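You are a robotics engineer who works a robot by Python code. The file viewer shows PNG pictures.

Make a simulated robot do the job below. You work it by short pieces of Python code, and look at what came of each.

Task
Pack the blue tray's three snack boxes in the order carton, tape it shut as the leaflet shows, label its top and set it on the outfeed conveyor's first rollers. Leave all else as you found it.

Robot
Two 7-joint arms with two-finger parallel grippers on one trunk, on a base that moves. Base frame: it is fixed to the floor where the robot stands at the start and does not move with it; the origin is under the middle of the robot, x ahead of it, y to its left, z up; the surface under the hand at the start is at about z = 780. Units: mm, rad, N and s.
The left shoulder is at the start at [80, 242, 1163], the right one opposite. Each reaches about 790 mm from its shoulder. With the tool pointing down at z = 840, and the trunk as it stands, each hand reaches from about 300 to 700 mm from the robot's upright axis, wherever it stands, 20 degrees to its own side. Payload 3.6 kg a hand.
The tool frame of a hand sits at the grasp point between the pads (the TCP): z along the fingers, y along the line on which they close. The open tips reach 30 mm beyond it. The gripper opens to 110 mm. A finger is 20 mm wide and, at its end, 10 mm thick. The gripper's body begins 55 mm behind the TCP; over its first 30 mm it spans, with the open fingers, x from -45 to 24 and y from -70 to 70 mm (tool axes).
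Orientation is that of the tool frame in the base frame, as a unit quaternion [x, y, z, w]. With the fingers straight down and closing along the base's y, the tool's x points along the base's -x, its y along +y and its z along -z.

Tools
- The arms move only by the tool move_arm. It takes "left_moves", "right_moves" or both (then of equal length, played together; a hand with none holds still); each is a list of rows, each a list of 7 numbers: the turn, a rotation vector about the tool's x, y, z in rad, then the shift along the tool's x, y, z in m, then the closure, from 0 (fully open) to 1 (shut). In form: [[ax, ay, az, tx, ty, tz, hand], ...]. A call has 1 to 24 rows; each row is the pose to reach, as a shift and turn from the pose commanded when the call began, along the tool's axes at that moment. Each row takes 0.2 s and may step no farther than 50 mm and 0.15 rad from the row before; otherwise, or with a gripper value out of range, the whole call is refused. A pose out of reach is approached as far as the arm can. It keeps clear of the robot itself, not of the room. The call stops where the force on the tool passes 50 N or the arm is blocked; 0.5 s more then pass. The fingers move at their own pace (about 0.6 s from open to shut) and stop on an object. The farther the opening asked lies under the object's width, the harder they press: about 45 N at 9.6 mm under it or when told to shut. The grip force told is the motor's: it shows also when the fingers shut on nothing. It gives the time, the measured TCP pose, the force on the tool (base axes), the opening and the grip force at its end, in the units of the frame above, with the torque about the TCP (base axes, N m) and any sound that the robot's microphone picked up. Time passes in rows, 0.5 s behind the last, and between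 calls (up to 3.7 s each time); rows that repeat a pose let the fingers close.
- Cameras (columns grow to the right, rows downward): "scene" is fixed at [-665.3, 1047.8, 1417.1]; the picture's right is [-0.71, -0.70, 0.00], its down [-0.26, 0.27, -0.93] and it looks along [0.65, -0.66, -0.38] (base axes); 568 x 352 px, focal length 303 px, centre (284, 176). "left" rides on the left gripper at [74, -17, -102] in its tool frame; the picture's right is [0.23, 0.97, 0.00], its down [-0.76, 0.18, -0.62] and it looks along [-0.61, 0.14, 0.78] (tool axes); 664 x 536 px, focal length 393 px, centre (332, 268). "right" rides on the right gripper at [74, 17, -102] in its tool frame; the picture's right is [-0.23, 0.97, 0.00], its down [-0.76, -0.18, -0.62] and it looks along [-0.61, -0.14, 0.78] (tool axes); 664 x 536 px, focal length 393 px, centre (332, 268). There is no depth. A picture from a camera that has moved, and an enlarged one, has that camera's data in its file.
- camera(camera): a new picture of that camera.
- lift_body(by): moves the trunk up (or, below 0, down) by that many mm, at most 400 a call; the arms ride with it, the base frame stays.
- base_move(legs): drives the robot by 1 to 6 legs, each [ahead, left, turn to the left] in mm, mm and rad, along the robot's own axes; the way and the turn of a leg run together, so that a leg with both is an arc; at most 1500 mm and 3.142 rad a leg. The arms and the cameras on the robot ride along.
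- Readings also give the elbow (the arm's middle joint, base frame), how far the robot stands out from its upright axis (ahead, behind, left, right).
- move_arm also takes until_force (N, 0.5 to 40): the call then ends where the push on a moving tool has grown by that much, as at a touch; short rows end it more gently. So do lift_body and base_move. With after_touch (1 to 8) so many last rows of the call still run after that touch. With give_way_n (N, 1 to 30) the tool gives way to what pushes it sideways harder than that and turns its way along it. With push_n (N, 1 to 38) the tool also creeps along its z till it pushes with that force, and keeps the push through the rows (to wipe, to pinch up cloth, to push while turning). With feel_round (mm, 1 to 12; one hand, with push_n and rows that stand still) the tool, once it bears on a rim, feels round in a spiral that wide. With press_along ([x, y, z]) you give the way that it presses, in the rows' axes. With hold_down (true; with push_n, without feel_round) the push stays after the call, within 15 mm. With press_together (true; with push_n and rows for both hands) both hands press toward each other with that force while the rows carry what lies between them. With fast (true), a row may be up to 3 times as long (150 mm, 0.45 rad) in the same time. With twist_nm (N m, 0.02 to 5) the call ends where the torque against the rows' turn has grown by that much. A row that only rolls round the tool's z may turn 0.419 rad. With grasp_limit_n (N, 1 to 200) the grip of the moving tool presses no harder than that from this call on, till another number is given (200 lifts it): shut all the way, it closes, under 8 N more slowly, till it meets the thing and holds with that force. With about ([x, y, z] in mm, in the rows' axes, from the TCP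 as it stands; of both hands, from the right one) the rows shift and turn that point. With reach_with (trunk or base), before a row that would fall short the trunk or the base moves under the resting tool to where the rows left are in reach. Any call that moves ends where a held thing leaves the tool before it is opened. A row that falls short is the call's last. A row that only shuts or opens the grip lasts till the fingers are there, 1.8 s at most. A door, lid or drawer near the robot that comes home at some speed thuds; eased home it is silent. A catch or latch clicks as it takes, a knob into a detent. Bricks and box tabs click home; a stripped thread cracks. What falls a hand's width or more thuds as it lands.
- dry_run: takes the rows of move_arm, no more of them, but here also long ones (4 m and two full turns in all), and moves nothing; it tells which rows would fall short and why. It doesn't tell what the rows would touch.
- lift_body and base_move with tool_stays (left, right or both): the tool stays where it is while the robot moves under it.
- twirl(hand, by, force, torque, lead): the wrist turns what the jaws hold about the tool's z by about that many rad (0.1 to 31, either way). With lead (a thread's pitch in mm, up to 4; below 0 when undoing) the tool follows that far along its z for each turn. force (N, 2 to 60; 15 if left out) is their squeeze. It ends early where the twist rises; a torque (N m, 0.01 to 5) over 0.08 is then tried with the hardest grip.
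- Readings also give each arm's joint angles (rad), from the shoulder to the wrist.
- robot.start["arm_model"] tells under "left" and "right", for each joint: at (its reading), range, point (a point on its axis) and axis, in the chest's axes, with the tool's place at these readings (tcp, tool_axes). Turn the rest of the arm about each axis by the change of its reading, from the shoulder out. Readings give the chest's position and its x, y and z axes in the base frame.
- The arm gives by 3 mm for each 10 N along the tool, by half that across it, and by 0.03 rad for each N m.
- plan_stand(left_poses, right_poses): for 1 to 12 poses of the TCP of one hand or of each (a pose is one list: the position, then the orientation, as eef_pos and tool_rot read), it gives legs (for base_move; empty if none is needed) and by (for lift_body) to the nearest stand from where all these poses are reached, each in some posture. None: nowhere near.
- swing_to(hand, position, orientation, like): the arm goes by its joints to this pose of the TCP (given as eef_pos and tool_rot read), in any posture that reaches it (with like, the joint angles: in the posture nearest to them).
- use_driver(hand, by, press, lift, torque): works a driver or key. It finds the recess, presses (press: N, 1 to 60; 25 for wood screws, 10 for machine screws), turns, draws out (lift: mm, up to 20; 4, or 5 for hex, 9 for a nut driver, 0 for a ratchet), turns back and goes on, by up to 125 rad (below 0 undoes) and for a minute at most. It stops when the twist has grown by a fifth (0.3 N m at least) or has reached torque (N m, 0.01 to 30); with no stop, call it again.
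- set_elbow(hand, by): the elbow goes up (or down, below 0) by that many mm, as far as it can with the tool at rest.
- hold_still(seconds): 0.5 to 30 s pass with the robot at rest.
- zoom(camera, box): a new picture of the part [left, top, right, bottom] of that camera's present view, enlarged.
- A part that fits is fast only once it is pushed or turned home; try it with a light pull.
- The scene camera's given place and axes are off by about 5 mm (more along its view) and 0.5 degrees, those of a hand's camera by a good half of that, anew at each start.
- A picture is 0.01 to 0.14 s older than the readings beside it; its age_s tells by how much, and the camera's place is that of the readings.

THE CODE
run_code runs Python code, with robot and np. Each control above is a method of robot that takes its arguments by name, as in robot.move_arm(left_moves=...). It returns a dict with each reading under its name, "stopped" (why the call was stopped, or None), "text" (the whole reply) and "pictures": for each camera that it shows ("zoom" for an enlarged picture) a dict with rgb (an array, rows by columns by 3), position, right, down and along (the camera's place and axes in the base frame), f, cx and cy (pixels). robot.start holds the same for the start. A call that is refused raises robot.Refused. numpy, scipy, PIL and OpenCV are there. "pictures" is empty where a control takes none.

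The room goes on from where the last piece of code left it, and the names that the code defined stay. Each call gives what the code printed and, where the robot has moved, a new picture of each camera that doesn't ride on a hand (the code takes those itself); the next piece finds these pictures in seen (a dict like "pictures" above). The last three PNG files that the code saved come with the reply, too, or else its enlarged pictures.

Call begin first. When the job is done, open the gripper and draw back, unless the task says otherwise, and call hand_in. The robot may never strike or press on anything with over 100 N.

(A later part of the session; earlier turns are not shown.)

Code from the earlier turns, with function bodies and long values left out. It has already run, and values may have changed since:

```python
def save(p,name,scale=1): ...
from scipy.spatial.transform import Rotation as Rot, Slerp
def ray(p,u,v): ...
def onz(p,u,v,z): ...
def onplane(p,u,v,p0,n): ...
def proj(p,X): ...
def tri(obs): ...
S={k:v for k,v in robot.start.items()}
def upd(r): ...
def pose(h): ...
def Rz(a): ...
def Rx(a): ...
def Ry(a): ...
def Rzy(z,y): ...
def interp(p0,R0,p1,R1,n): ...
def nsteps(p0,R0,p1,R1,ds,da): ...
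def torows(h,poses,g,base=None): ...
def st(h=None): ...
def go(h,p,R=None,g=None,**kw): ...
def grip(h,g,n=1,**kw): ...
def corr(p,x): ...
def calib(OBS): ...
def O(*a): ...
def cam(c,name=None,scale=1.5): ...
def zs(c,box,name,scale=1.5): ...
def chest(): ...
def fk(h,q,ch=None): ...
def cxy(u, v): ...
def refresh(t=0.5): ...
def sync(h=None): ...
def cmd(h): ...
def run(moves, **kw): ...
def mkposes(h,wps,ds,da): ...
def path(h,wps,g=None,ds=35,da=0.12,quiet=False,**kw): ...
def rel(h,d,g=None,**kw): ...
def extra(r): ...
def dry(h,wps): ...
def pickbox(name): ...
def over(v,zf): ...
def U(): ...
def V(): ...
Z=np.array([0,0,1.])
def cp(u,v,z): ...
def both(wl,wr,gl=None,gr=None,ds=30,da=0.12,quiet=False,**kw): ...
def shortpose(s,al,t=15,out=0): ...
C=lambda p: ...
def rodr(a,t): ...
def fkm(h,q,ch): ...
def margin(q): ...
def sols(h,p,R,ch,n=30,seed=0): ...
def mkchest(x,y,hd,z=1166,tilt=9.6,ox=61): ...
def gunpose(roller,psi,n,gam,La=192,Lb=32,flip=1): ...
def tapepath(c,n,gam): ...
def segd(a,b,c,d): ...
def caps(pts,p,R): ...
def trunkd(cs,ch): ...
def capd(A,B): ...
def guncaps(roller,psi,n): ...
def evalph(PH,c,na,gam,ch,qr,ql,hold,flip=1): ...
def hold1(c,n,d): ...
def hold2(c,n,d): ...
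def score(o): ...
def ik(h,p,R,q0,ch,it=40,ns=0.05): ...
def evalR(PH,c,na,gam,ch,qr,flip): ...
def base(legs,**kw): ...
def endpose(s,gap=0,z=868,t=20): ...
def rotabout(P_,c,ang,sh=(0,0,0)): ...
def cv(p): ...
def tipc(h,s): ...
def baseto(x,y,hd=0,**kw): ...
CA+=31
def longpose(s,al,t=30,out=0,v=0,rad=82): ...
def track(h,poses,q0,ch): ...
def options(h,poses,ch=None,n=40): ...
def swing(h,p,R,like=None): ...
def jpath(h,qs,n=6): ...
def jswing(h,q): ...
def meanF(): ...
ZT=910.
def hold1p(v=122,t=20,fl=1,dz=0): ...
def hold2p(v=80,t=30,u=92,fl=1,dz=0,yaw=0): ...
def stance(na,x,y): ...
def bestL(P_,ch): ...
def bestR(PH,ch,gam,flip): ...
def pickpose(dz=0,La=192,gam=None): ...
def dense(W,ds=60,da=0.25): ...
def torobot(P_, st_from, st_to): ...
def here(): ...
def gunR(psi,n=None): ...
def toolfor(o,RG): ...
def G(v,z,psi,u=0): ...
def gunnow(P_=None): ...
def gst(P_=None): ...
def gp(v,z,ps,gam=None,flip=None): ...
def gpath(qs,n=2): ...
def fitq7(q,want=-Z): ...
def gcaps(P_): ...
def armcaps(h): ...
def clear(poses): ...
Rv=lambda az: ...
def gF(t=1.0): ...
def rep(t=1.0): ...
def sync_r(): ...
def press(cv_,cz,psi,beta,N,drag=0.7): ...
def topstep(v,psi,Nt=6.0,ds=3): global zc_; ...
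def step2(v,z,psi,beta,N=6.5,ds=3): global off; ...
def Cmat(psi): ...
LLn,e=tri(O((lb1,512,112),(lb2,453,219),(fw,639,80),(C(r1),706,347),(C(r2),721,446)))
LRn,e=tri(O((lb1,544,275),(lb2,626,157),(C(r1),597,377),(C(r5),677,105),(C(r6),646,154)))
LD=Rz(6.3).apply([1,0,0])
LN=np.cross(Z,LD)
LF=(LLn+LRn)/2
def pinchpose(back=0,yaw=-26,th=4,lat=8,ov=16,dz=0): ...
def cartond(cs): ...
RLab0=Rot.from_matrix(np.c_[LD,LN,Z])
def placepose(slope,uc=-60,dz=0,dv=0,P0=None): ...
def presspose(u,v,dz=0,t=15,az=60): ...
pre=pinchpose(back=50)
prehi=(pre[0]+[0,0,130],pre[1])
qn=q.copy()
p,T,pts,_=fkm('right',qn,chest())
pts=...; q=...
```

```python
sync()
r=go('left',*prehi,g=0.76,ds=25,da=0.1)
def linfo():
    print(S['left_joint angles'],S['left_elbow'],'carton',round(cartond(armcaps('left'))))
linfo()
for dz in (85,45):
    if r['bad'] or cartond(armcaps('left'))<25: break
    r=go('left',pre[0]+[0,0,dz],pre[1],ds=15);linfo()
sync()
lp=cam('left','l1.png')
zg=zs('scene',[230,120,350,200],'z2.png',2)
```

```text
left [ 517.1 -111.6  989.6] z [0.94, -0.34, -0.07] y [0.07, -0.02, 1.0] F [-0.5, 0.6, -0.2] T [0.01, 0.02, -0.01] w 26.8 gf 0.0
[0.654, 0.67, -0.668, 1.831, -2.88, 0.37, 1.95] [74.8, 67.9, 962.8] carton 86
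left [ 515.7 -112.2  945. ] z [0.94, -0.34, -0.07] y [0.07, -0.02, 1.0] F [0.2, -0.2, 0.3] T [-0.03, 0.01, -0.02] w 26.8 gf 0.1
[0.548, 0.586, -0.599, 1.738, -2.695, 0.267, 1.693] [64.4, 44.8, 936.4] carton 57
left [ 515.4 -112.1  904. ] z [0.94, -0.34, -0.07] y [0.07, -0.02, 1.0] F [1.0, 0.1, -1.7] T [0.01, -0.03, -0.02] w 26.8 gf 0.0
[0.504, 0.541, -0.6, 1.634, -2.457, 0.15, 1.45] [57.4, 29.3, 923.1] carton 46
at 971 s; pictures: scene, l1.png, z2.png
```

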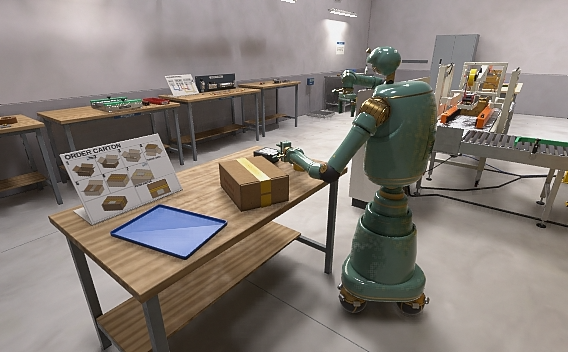

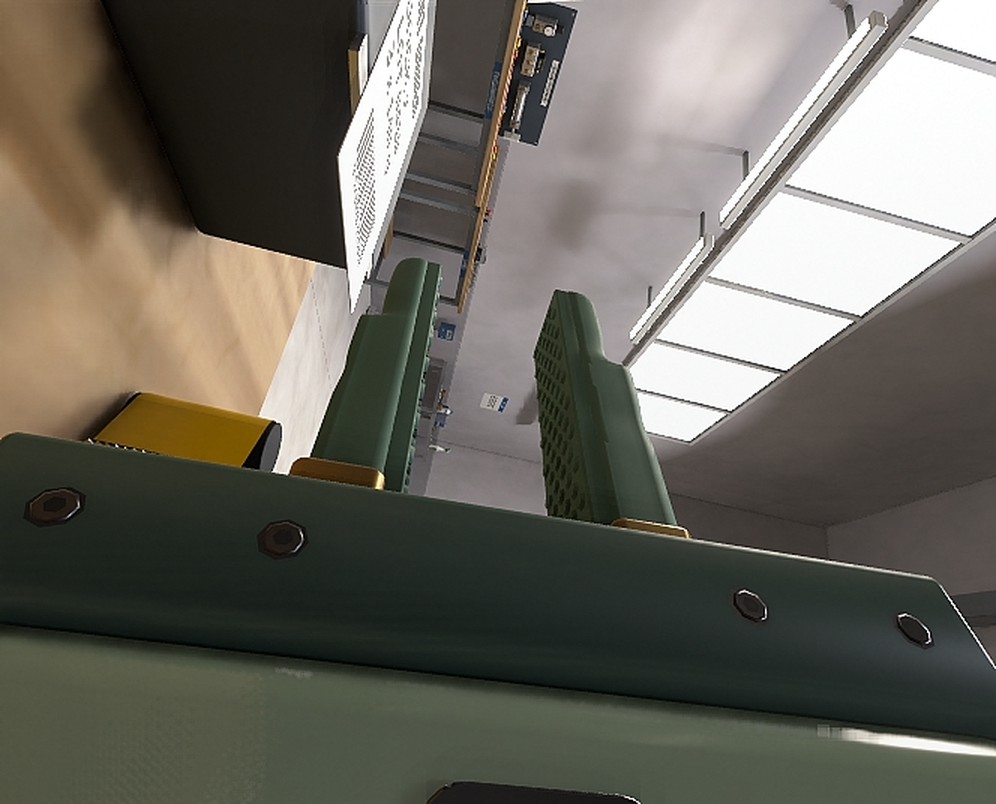

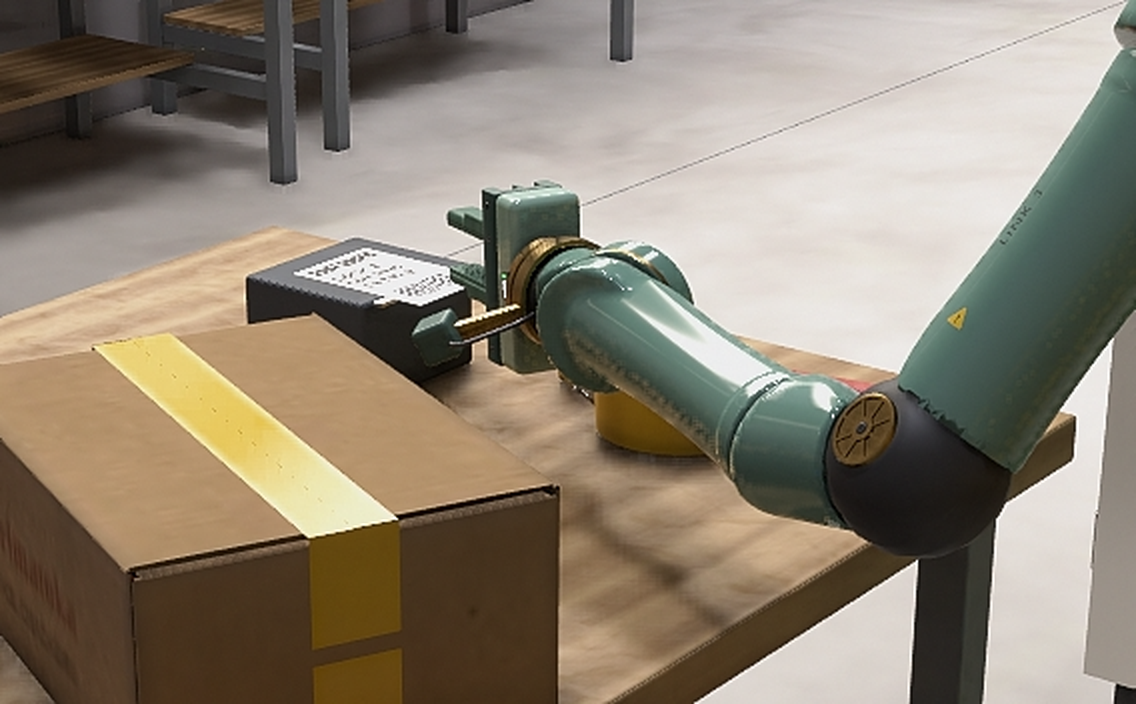

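```python
r=go('left',*pre,ds=5,until_force=4);linfo()
if not r['bad']:
    sync()
    r=go('left',*pinchpose(back=25),ds=5,until_force=4);linfo()
sync()
lp2=cam('left','l1.png')
print(proj(lp2,[LLn,LRn])*1.5,proj(lp,[LLn,LRn])*1.5)
zg=zs('scene',[245,135,305,180],'z2.png',2)
```

```text
left [ 516.3 -112.   861.7] z [0.94, -0.34, -0.07] y [0.07, -0.02, 1.0] F [0.1, -0.8, -0.1] T [-0.02, 0.01, 0.0] w 26.8 gf 0.0
[0.541, 0.552, -0.731, 1.494, -2.358, -0.04, 1.473] [65.2, 30.3, 929.8] carton 46
left [ 540.  -122.2  859.2] z [0.94, -0.34, -0.07] y [0.06, -0.03, 1.0] F [0.1, 0.3, -0.1] T [0.0, -0.02, 0.02] w 26.8 gf 0.0
[0.623, 0.503, -0.789, 1.395, -2.339, -0.068, 1.477] [92.5, 22.4, 933.7] carton 48
[[510.3 240.5]
 [469.5 385.6]] [[345.9 161.7]
 [357.9 319. ]]
at 978 s; pictures: scene, l1.png, z2.png
```

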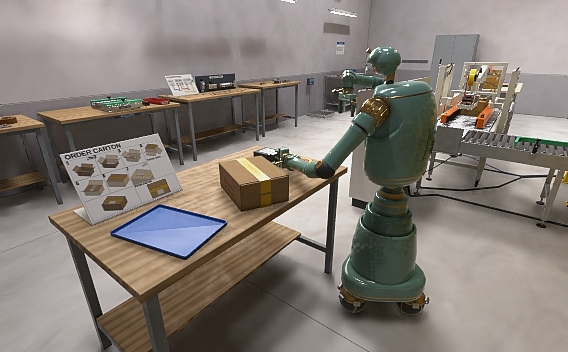

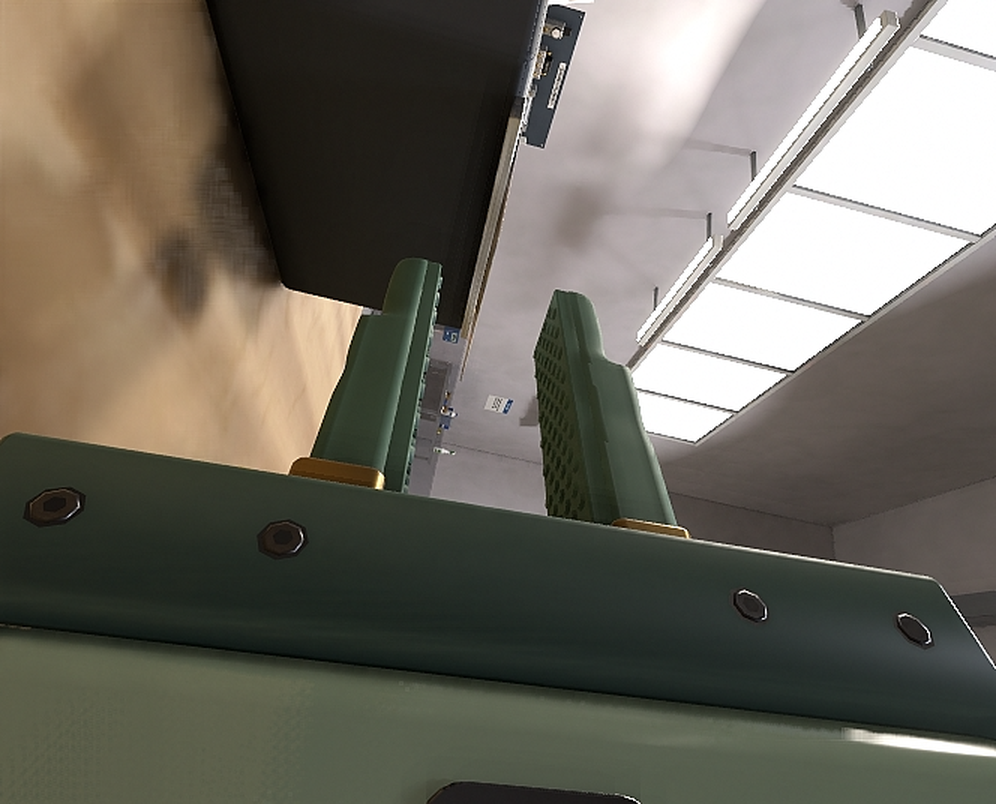

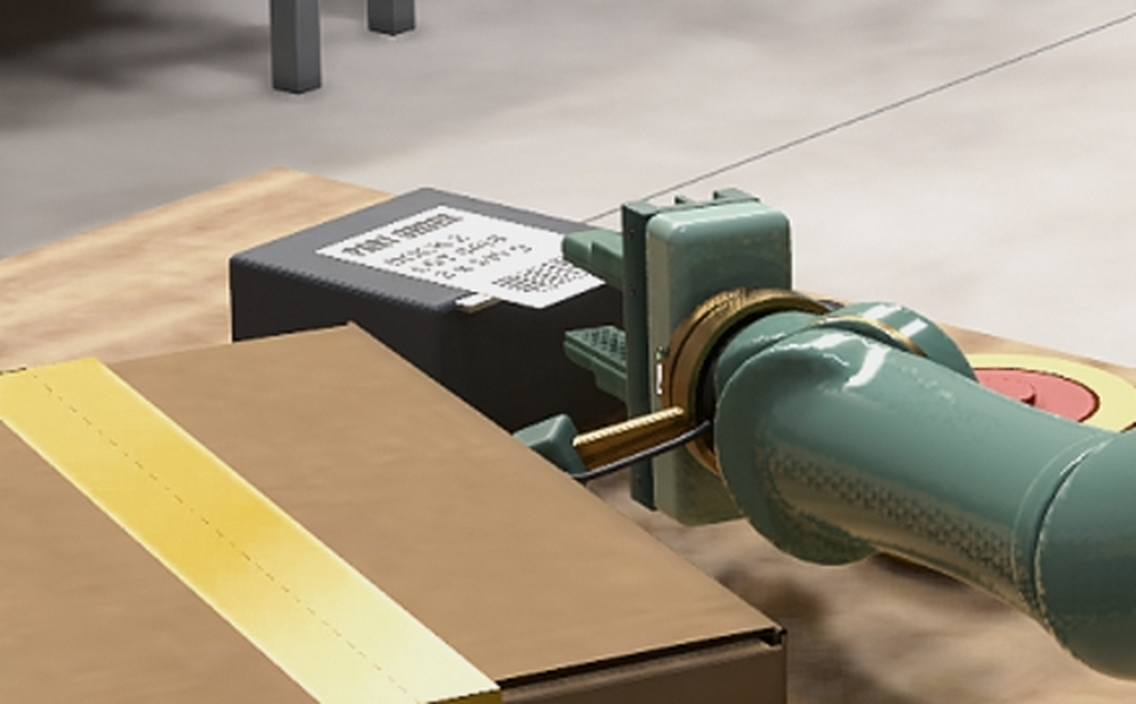

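```python
zz=zs('left',[260,110,400,270],'l1.png',1.5)
print(proj(zz,[LLn,LRn])*1.5)
for P_,(u,v_) in ((LLn,(338,156)),(LRn,(351,313))):
    print(onplane(lp,u/1.5,v_/1.5,P_,LD))
```

```text
[[549.5 253.1]
 [412.7 739.1]]
[ 571.4 -110.3  855.8]
[ 579.8 -183.6  855.8]
at 980 s; pictures: l1.png
```

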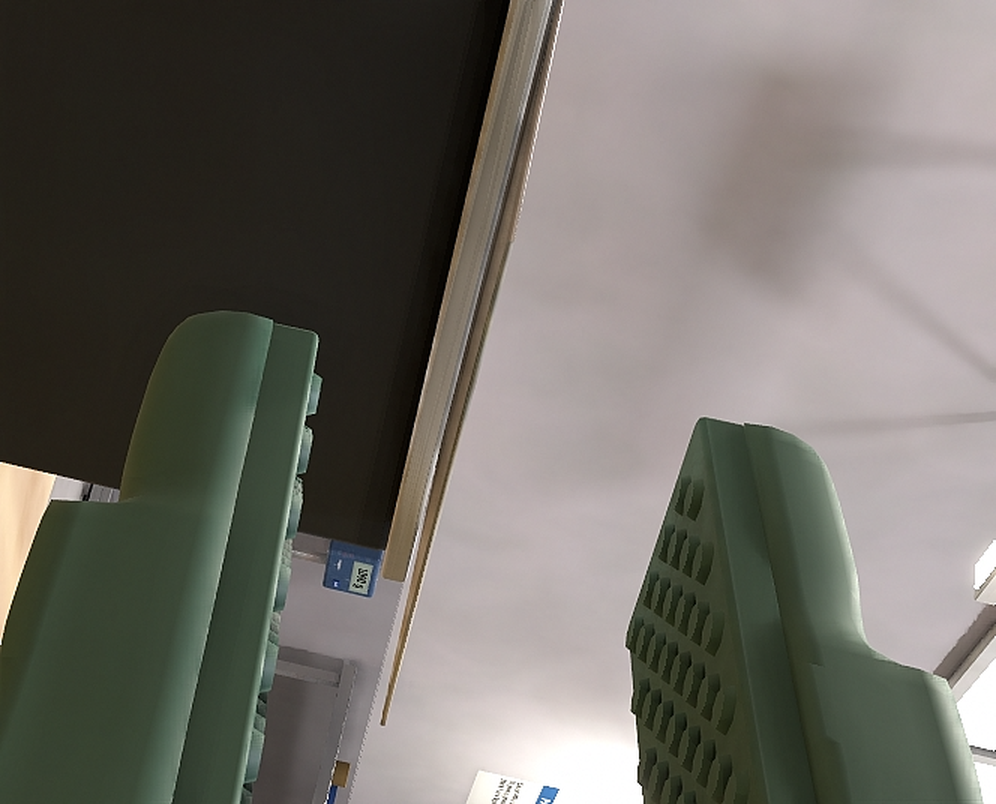

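```python
p,R=pose('left');w=S['left_grip_width']/2
print(proj(zz,[p+R.apply([10,-w,30]),p+R.apply([10,w,30])])*1.5)
a_=onplane(zz,319/1.5,335/1.5,p+R.apply([0,0,30]),R.apply([0,0,1]));b_=onplane(zz,703/1.5,418/1.5,p+R.apply([0,0,30]),R.apply([0,0,1]))
print(R.inv().apply(a_-p),R.inv().apply(b_-p))
zl_=[onplane(zz,u/1.5,v_/1.5,LLn,LD) for u,v_ in ((514,241),(384,724))];print(zl_)
offy=(R.inv().apply(a_-p)[1]+R.inv().apply(b_-p)[1])/2
zlab=np.mean([x[2] for x in zl_])-offy;print('label z',zlab)
DZ=zlab-LF[2]-0.5
r=go('left',*pinchpose(dz=DZ),ds=3,until_force=3)
zz=zs('left',[260,110,400,270],'l1.png',1.5)
zg=zs('scene',[255,140,295,170],'z2.png',2)
```

```text
[[327.7 329.6]
 [685.6 407.7]]
[  9.4 -13.9  30. ] [ 9.5 14.9 30. ]
[array([ 571.5, -111.2,  855.3]), array([ 579.5, -184.2,  855. ])]
label z 854.6778154526617
left [ 561.6 -129.7  855.8] z [0.94, -0.33, -0.07] y [0.06, -0.03, 1.0] F [1.1, 0.0, 0.9] T [-0.01, 0.02, 0.02] w 26.8 gf 0.0
at 985 s; pictures: scene, l1.png, z2.png
```

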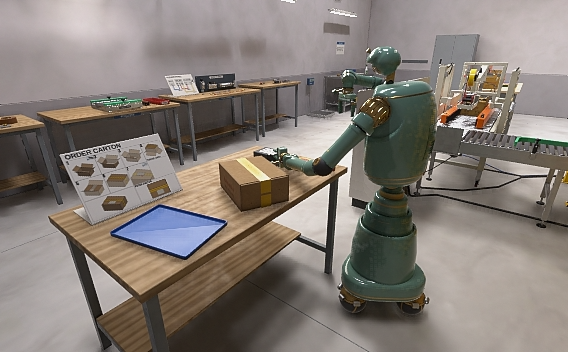

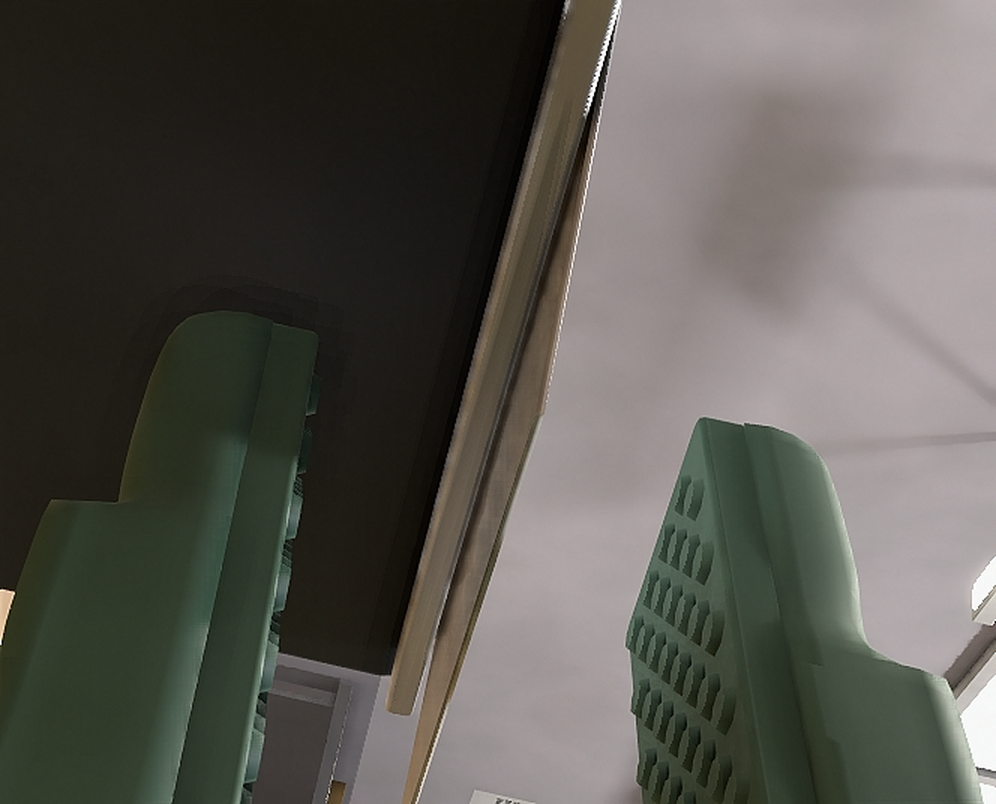

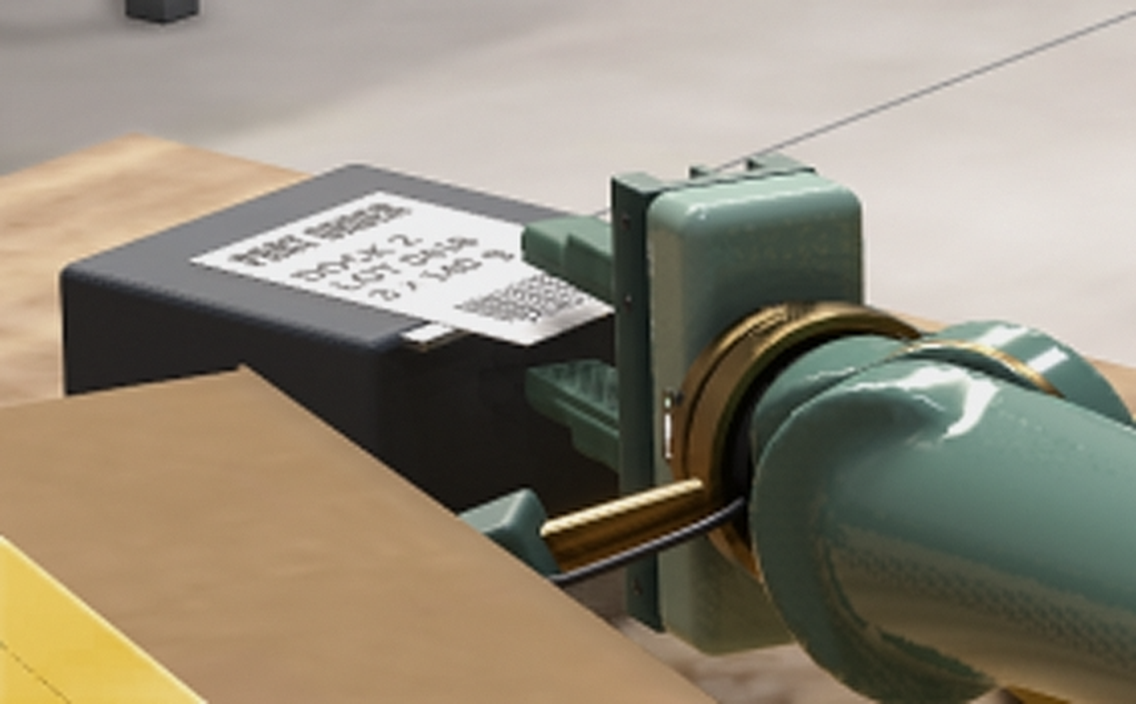

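```python
grip('left',0.9,n=1)
grip('left',1.0,n=2,grasp_limit_n=200)
print(meanF()[0],S['left_ft_torque'])
PIN=pose('left')
zz=zs('left',[240,60,420,270],'l1.png',1.5)
r=rel('left',-8*LD+1.5*Z,ds=2,until_force=12)
print(meanF()[0],S['left_ft_torque'])
zg=zs('scene',[255,140,295,170],'z2.png',2)
```

```text
left [ 561.4 -129.2  856.3] z [0.94, -0.33, -0.07] y [0.06, -0.03, 1.0] F [0.8, -0.2, 0.7] T [0.04, -0.03, 0.01] w 10.6 gf 0.1
left [ 561.6 -129.5  858.6] z [0.94, -0.33, -0.05] y [0.05, -0.02, 1.0] F [0.0, -1.3, 3.5] T [-0.18, -0.51, -0.09] w 0.1 gf 42.1
[ 0.9 -0.3  2.4] [-0.19, -0.49, -0.03]
STOPPED: stopped in row 5 (left hand): the force on the tool changed by as much as was asked; the commanded pose now lies on the row's line, as far along as the tool got
  > stopped in row 5 (left hand): the force on the tool changed by as much as was asked; the commanded pose now lies on the row's line, as far along as the tool got
left [ 558.4 -128.9  859.9] z [0.94, -0.33, -0.05] y [0.05, -0.02, 1.0] F [0.7, -1.2, 2.9] T [-0.12, -0.38, -0.08] w 0.1 gf 42.0
[-0.2  0.8  3.4] [-0.17, -0.48, -0.01]
at 993 s; pictures: scene, l1.png, z2.png
```

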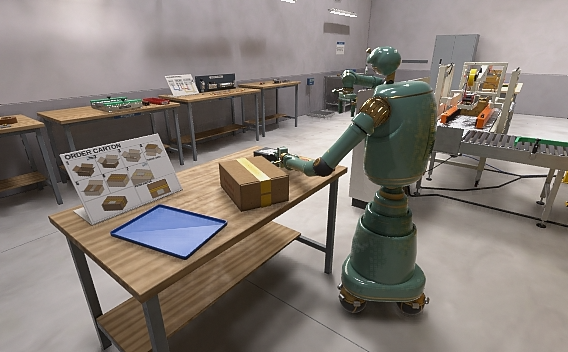

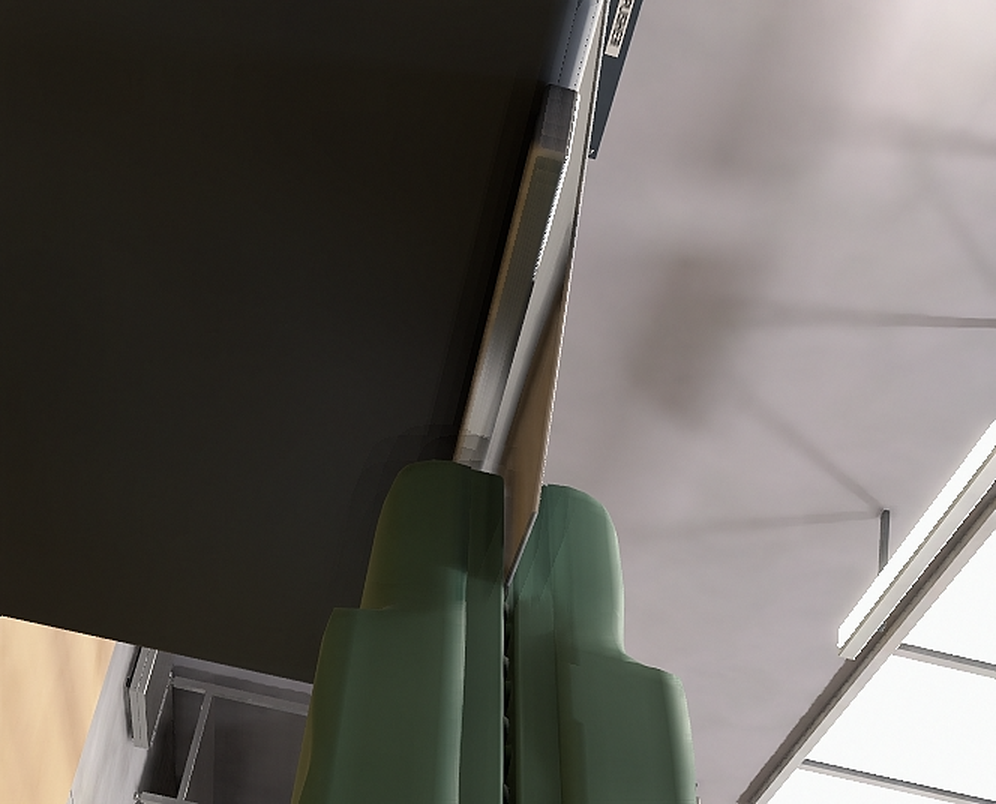

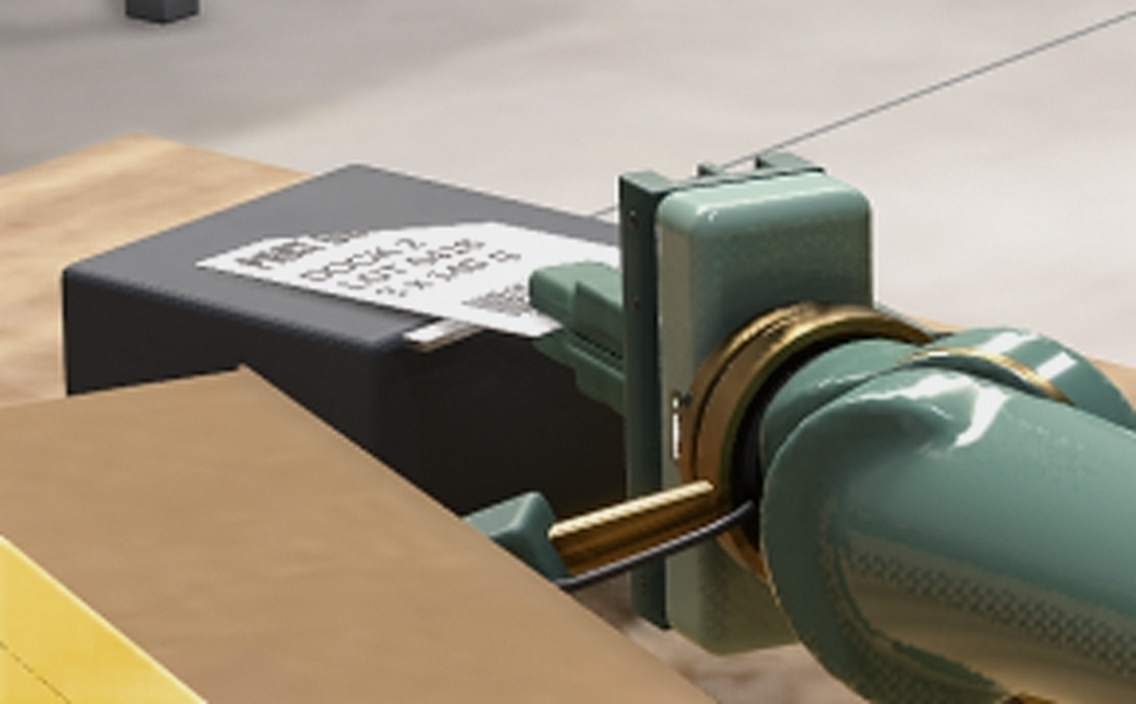

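```python
r=rel('left',12*Z-3*LD,ds=3,until_force=20)
print(meanF()[0],S['left_ft_torque'])
if not r['bad']:
    r=rel('left',40*Z-15*LD,ds=8)
print(meanF()[0],S['left_ft_torque']);linfo()
zg=zs('scene',[250,130,300,170],'z2.png',2)
lq=cam('left','l1.png')
```

```text
left [ 557.7 -129.6  868. ] z [0.94, -0.33, -0.07] y [0.06, -0.02, 1.0] F [0.0, 0.1, 0.0] T [0.01, -0.02, 0.02] w 0.1 gf 40.8
[ 0.1 -0.1 -0.1] [0.0, -0.01, 0.0]
left [ 543.5 -130.3  909.9] z [0.94, -0.33, -0.07] y [0.06, -0.03, 1.0] F [-0.6, 0.7, -0.8] T [0.0, 0.05, -0.02] w 0.1 gf 41.8
[-0.1 -0.2 -0.1] [0.01, 0.01, 0.01]
[0.553, 0.421, -0.569, 1.552, -2.447, 0.208, 1.328] [84.1, 1.6, 914.8] carton 57
at 1001 s; pictures: scene, z2.png, l1.png
```

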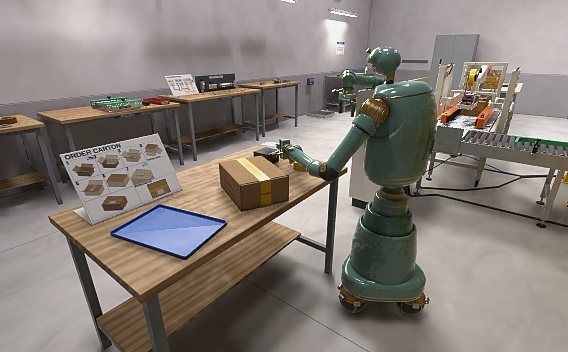

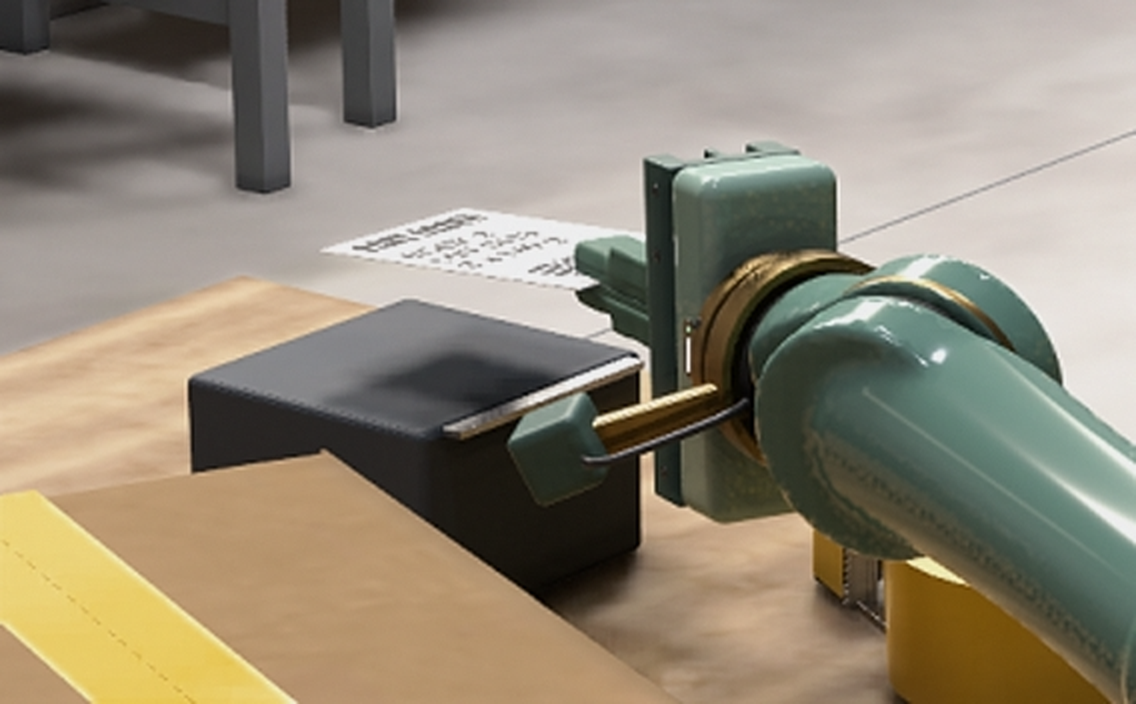

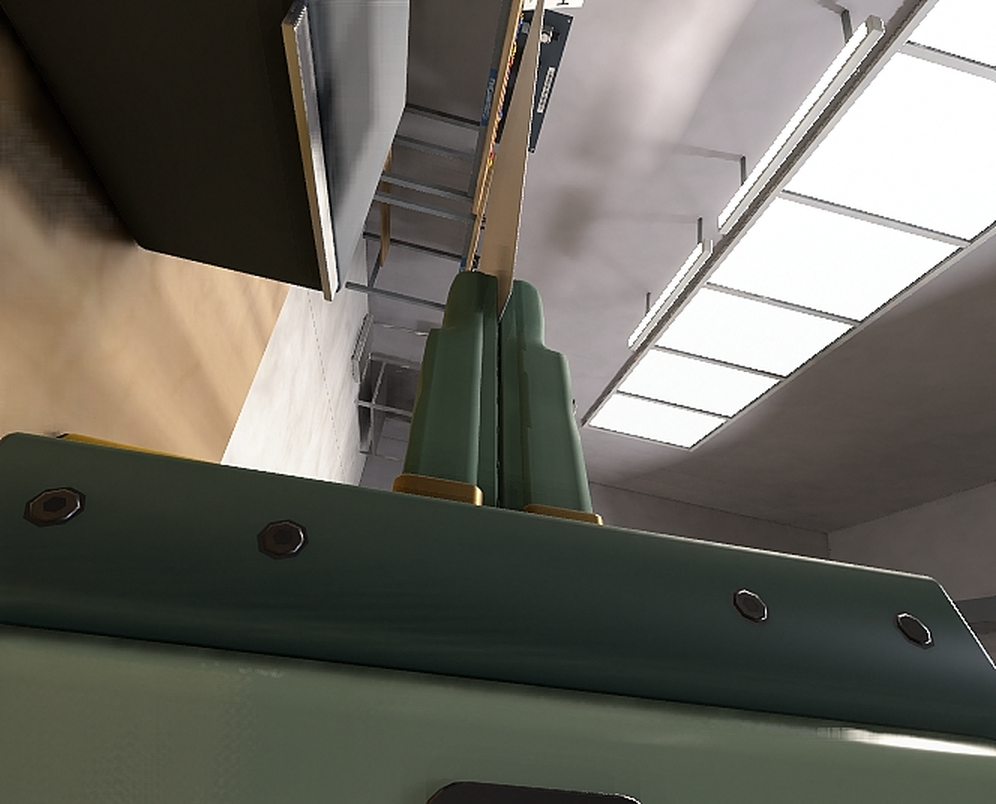

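```python
LDt=np.array([np.sin(np.radians(26)),0,np.cos(np.radians(26))]);LNt=np.array([LDt[2],0,-LDt[0]])
Ft=np.array([0,0,30])-16*LDt-8*LNt;RLt=Rot.from_matrix(np.c_[LDt,LNt,np.cross(LDt,LNt)])
def placepose(slope,uc=-57,dz=0,dv=0):
    s=np.radians(slope);l=-V()*np.cos(s)-Z*np.sin(s);n=U();RL_=Rot.from_matrix(np.c_[l,n,np.cross(l,n)])
    F=cp(uc,-56.5+dv,ZT+dz)-113*l;R=RL_*RLt.inv()
    return F-R.apply(Ft),R
STL=(-215,20,8)
tg=torobot(placepose(27,dz=90),STL,here());print(tg[0])
r=path('left',[(cmd('left')[0]+[-20,0,90],None),tg],ds=20,da=0.08);linfo()
baseto(-215,-330,8);baseto(*STL)
linfo();st()
r=go('right',[330,0,1100],Rv(-135))
sync()
ct=cam('right','r1.png')
print(proj(ct,[cp(a*115,b*159,ZT) for a,b in ((-1,-1),(1,-1),(1,1),(-1,1))])*1.5)
```

```text
[ 463.3 -178.9 1056.3]
left [ 468.9 -179.3 1054.7] z [0.66, -0.62, -0.42] y [0.45, -0.12, 0.88] F [0.1, -0.1, 0.2] T [-0.03, 0.01, 0.04] w 0.1 gf 41.1
[0.873, 0.625, -0.567, 1.977, -2.304, 1.178, 1.353] [127.9, 71.0, 993.1] carton 76
base [-210.5, -329.2, 0.139]
base [-216.4, 17.7, 0.145]
[0.873, 0.623, -0.567, 1.977, -2.302, 1.176, 1.353] [-10.2, 462.7, 993.5] carton 100
left [ 317.2  193.8 1055.4] z [0.62, -0.67, -0.42] y [0.44, -0.15, 0.88] F [0.0, 0.2, 0.5] T [-0.01, -0.02, 0.0] w 0.1 gf 41.8
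right [ 205.5 -181.9 1081.6] z [-0.0, -0.01, -1.0] y [0.93, -0.37, -0.0] F [0.0, -0.1, 0.3] T [0.0, 0.02, 0.01] w 109.8 gf 0.1
  > right hand out of reach, approached as far as the arm can: row 21 (row 21: joint 7 at its end (1 is at the shoulder); short by 6.0 mm and 0.087 rad)
right [ 316.3  -20.7 1099.6] z [0.0, 0.0, -1.0] y [-0.45, 0.89, 0.0] F [0.4, 0.0, 0.1] T [0.03, -0.03, 0.0] w 109.8 gf 0.0
[[ 538.9  439.8]
 [ 778.3  550.4]
 [1265.   220.1]
 [1008.1  -87.1]]
at 1017 s; pictures: scene, r1.png
```

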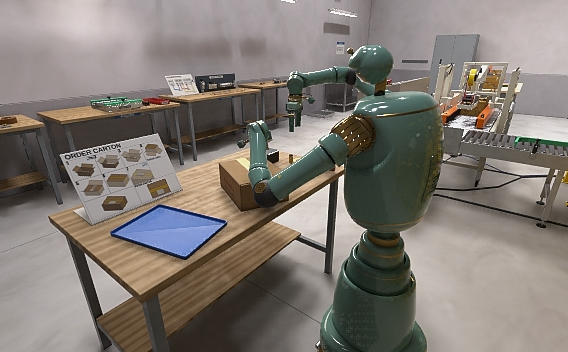

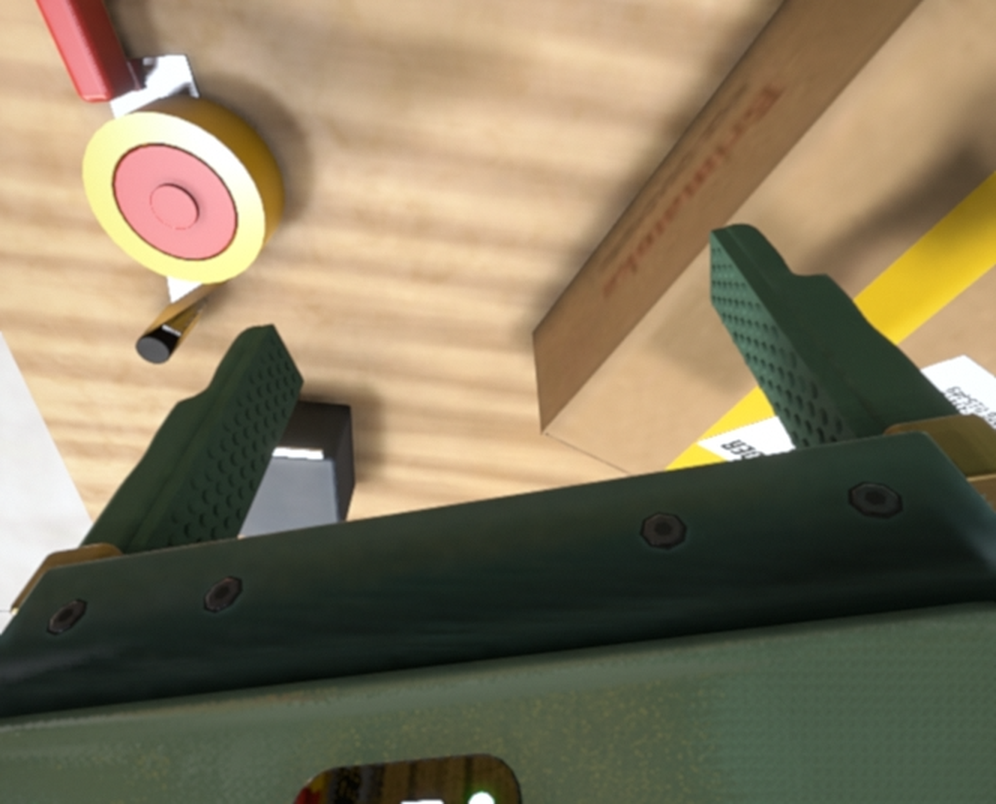

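```python
pv=cp(-190,-20,1060);print(pv)
r=path('right',[([310,-50,1090],Rv(120)),([310,-50,1090],Rv(30)),([310,-30,1080],Rv(-60)),(pv,Rv(-108))],da=0.14)
print(S['right_joint angles'])
sync()
ct=cam('right','r1.png')
print(proj(ct,[cp(a*115,b*159,ZT) for a,b in ((-1,-1),(1,-1),(1,1),(-1,1))])*1.5)
def labelcorners():
    p,R=pose('left');return [p+R.apply(Ft+a*LDt+b*LNt) for a,b in ((0,-37.5),(113,-37.5),(113,37.5),(0,37.5))]
print(proj(ct,labelcorners())*1.5)
```

```text
[ 339.6   25.6 1060. ]
right [ 339.1   25.9 1059.5] z [-0.0, -0.0, -1.0] y [-0.95, 0.31, 0.0] F [-0.3, -0.8, -0.9] T [-0.06, 0.02, 0.02] w 109.8 gf 0.0
[2.039, 0.269, -1.822, 1.318, -1.801, 1.805, 2.459]
[[265.4 367.7]
 [405.6 605.4]
 [844.8 548. ]
 [914.8 239.1]]
[[751.3 561.7]
 [453.4 484.7]
 [494.2 588.4]
 [742.3 674.6]]
at 1029 s; pictures: scene, r1.png
```

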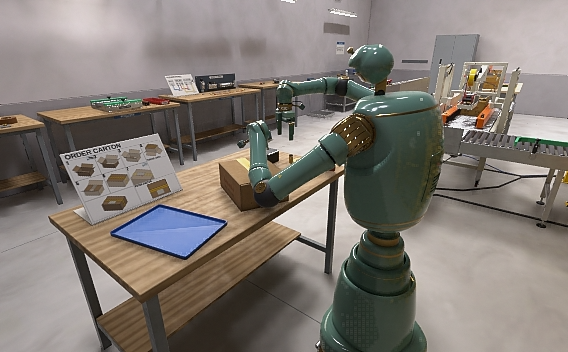

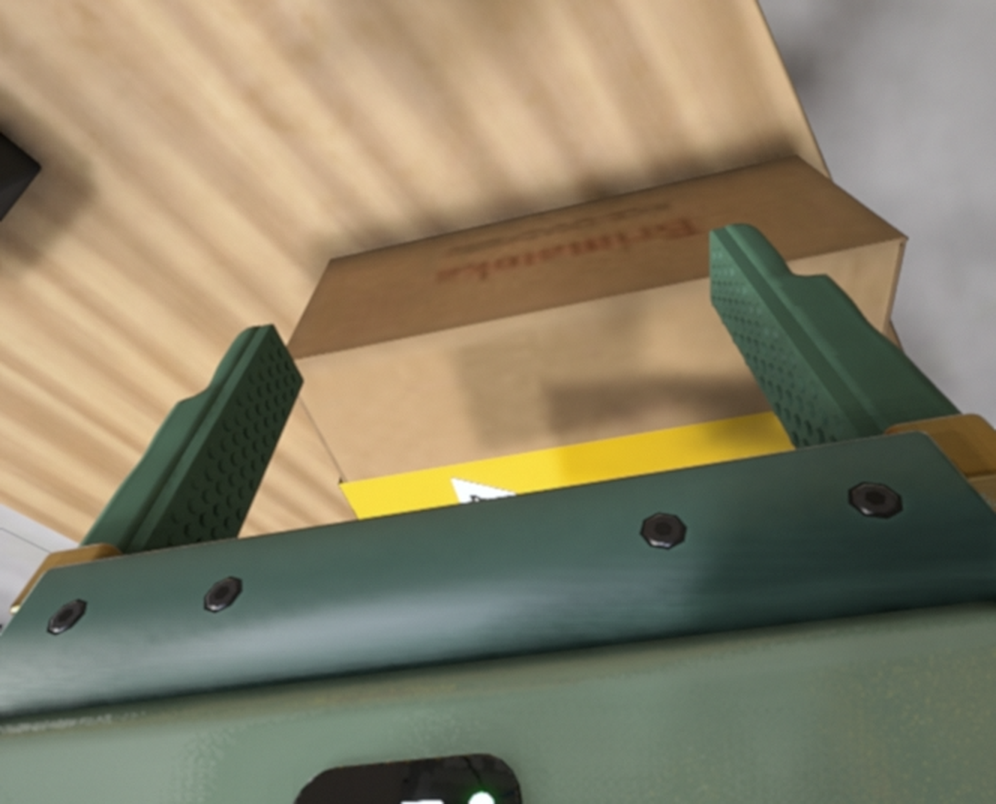

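```python
print([cv(onz(ct,u/1.5,v_/1.5,z)) for u,v_,z in [(907,238,908),(342,484,910),(772,412,910),(330,259,782),(795,154,782)]])
t=np.radians(25);f=-np.cos(t)*Z+np.sin(t)*U()
Rview=Rzy(f,V())
r=go('right',cp(-200,-15,1020),Rview)
sync()
ct=cam('right','r1.png')
print(proj(ct,[cp(a*115,b*159,ZT) for a,b in ((-1,-1),(1,-1),(1,1),(-1,1))])*1.5)
print(proj(ct,labelcorners())*1.5)
print('arms',capd(armcaps('left'),armcaps('right')))
dry('left',[placepose(27,dz=1)]);
```

```text
[array([-115.2,  156.7,  908. ]), array([ -22.6, -154.1,  910. ]), array([-23.7, 102.7, 910. ]), array([-114.3, -153.3,  782. ]), array([-115.1,  155.2,  782. ])]
right [ 334.1   18.4 1017.3] z [0.13, 0.41, -0.9] y [-0.95, 0.31, -0.0] F [-0.7, 0.6, 0.6] T [0.02, 0.01, 0.0] w 109.8 gf 0.1
[[205.4 313.7]
 [389.2 471. ]
 [803.1 402.9]
 [954.4 152.4]]
[[735.6 573.4]
 [440.8 470.9]
 [482.5 517.3]
 [709.  600.4]]
arms 116.8871580047965
every row is in reach
at 1033 s; pictures: scene, r1.png
```

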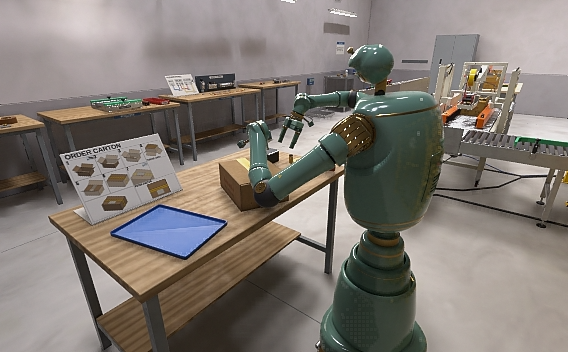

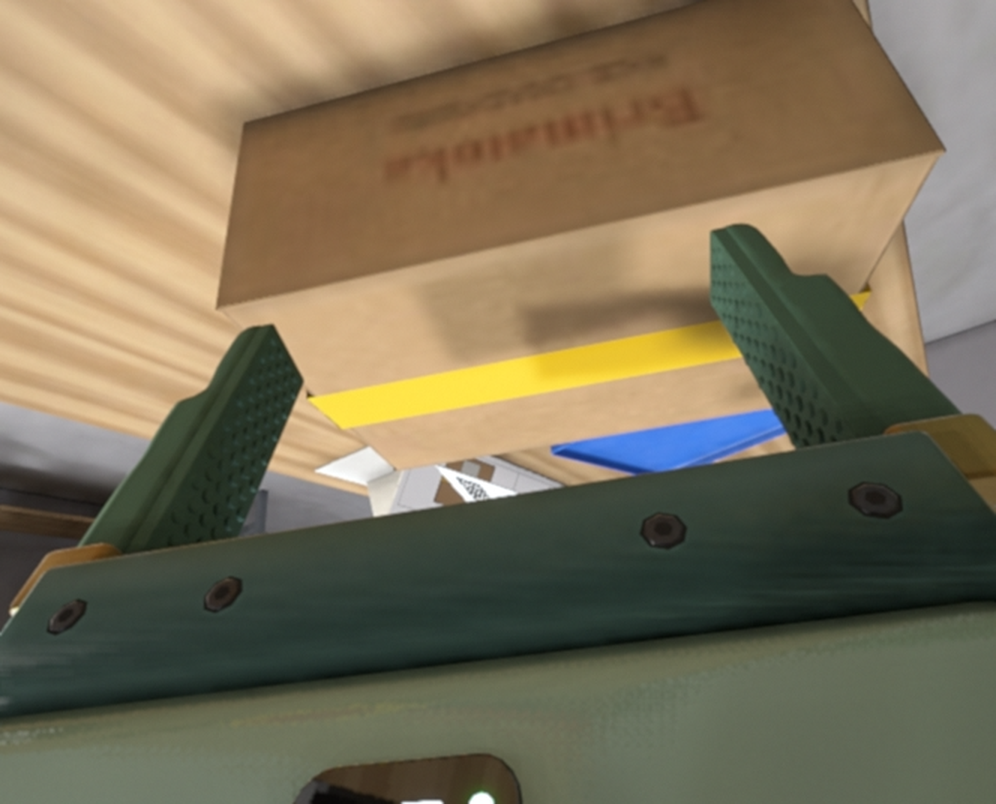

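```python
import inspect
print(pose('left')); print(pose('right')); print(linfo())
print(Ft,LDt,LNt,RLt)
```

```text
(array([ 317.3,  193.9, 1055.3]), Rotation.from_matrix(array([[ 0.7,  0.4,  0.6],
                            [ 0.7, -0.1, -0.7],
                            [-0.2,  0.9, -0.4]])))
(array([ 334. ,   18.3, 1017. ]), Rotation.from_matrix(array([[-0.3, -1. ,  0.1],
                            [-0.9,  0.3,  0.4],
                            [-0.4, -0. , -0.9]])))
[0.871, 0.621, -0.565, 1.976, -2.306, 1.18, 1.349] [-9.2, 461.5, 998.9] carton 97
None
[-14.2   0.   19.1] [0.4 0.  0.9] [ 0.9  0.  -0.4] Rotation.from_matrix(array([[ 0.4,  0.9,  0. ],
                            [ 0. ,  0. ,  1. ],
                            [ 0.9, -0.4,  0. ]]))
at 1033 s; pictures: none, as the robot has not moved
```

```python
r=path('left',[placepose(27,dz=25,dv=-2)],ds=20,until_force=6)
print(r['stopped']);print([cv(p).round(1) for p in labelcorners()]);linfo()
pr=cam('right','r.png');pl=cam('left','l.png')
print([np.round(np.array(proj(pr,p))*1.5) for p in labelcorners()])
```

```text
left [319.3 194.9 990.2] z [0.63, -0.67, -0.41] y [0.43, -0.14, 0.89] F [-0.2, 0.1, -0.7] T [0.01, -0.02, 0.0] w 0.1 gf 41.7
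None
[array([-93.8,  41.8, 985.3]), array([-94. , -58.9, 933.9]), array([-19. , -58.9, 933.7]), array([-18.8,  41.7, 985.2])]
[0.723, 0.602, -0.569, 1.918, -2.288, 1.028, 1.257] [-33.8, 452.2, 965.6] carton 32
[array([684., 404.]), array([429., 340.]), array([470., 408.]), array([673., 466.])]
at 1039 s; pictures: scene, r.png, l.png
```

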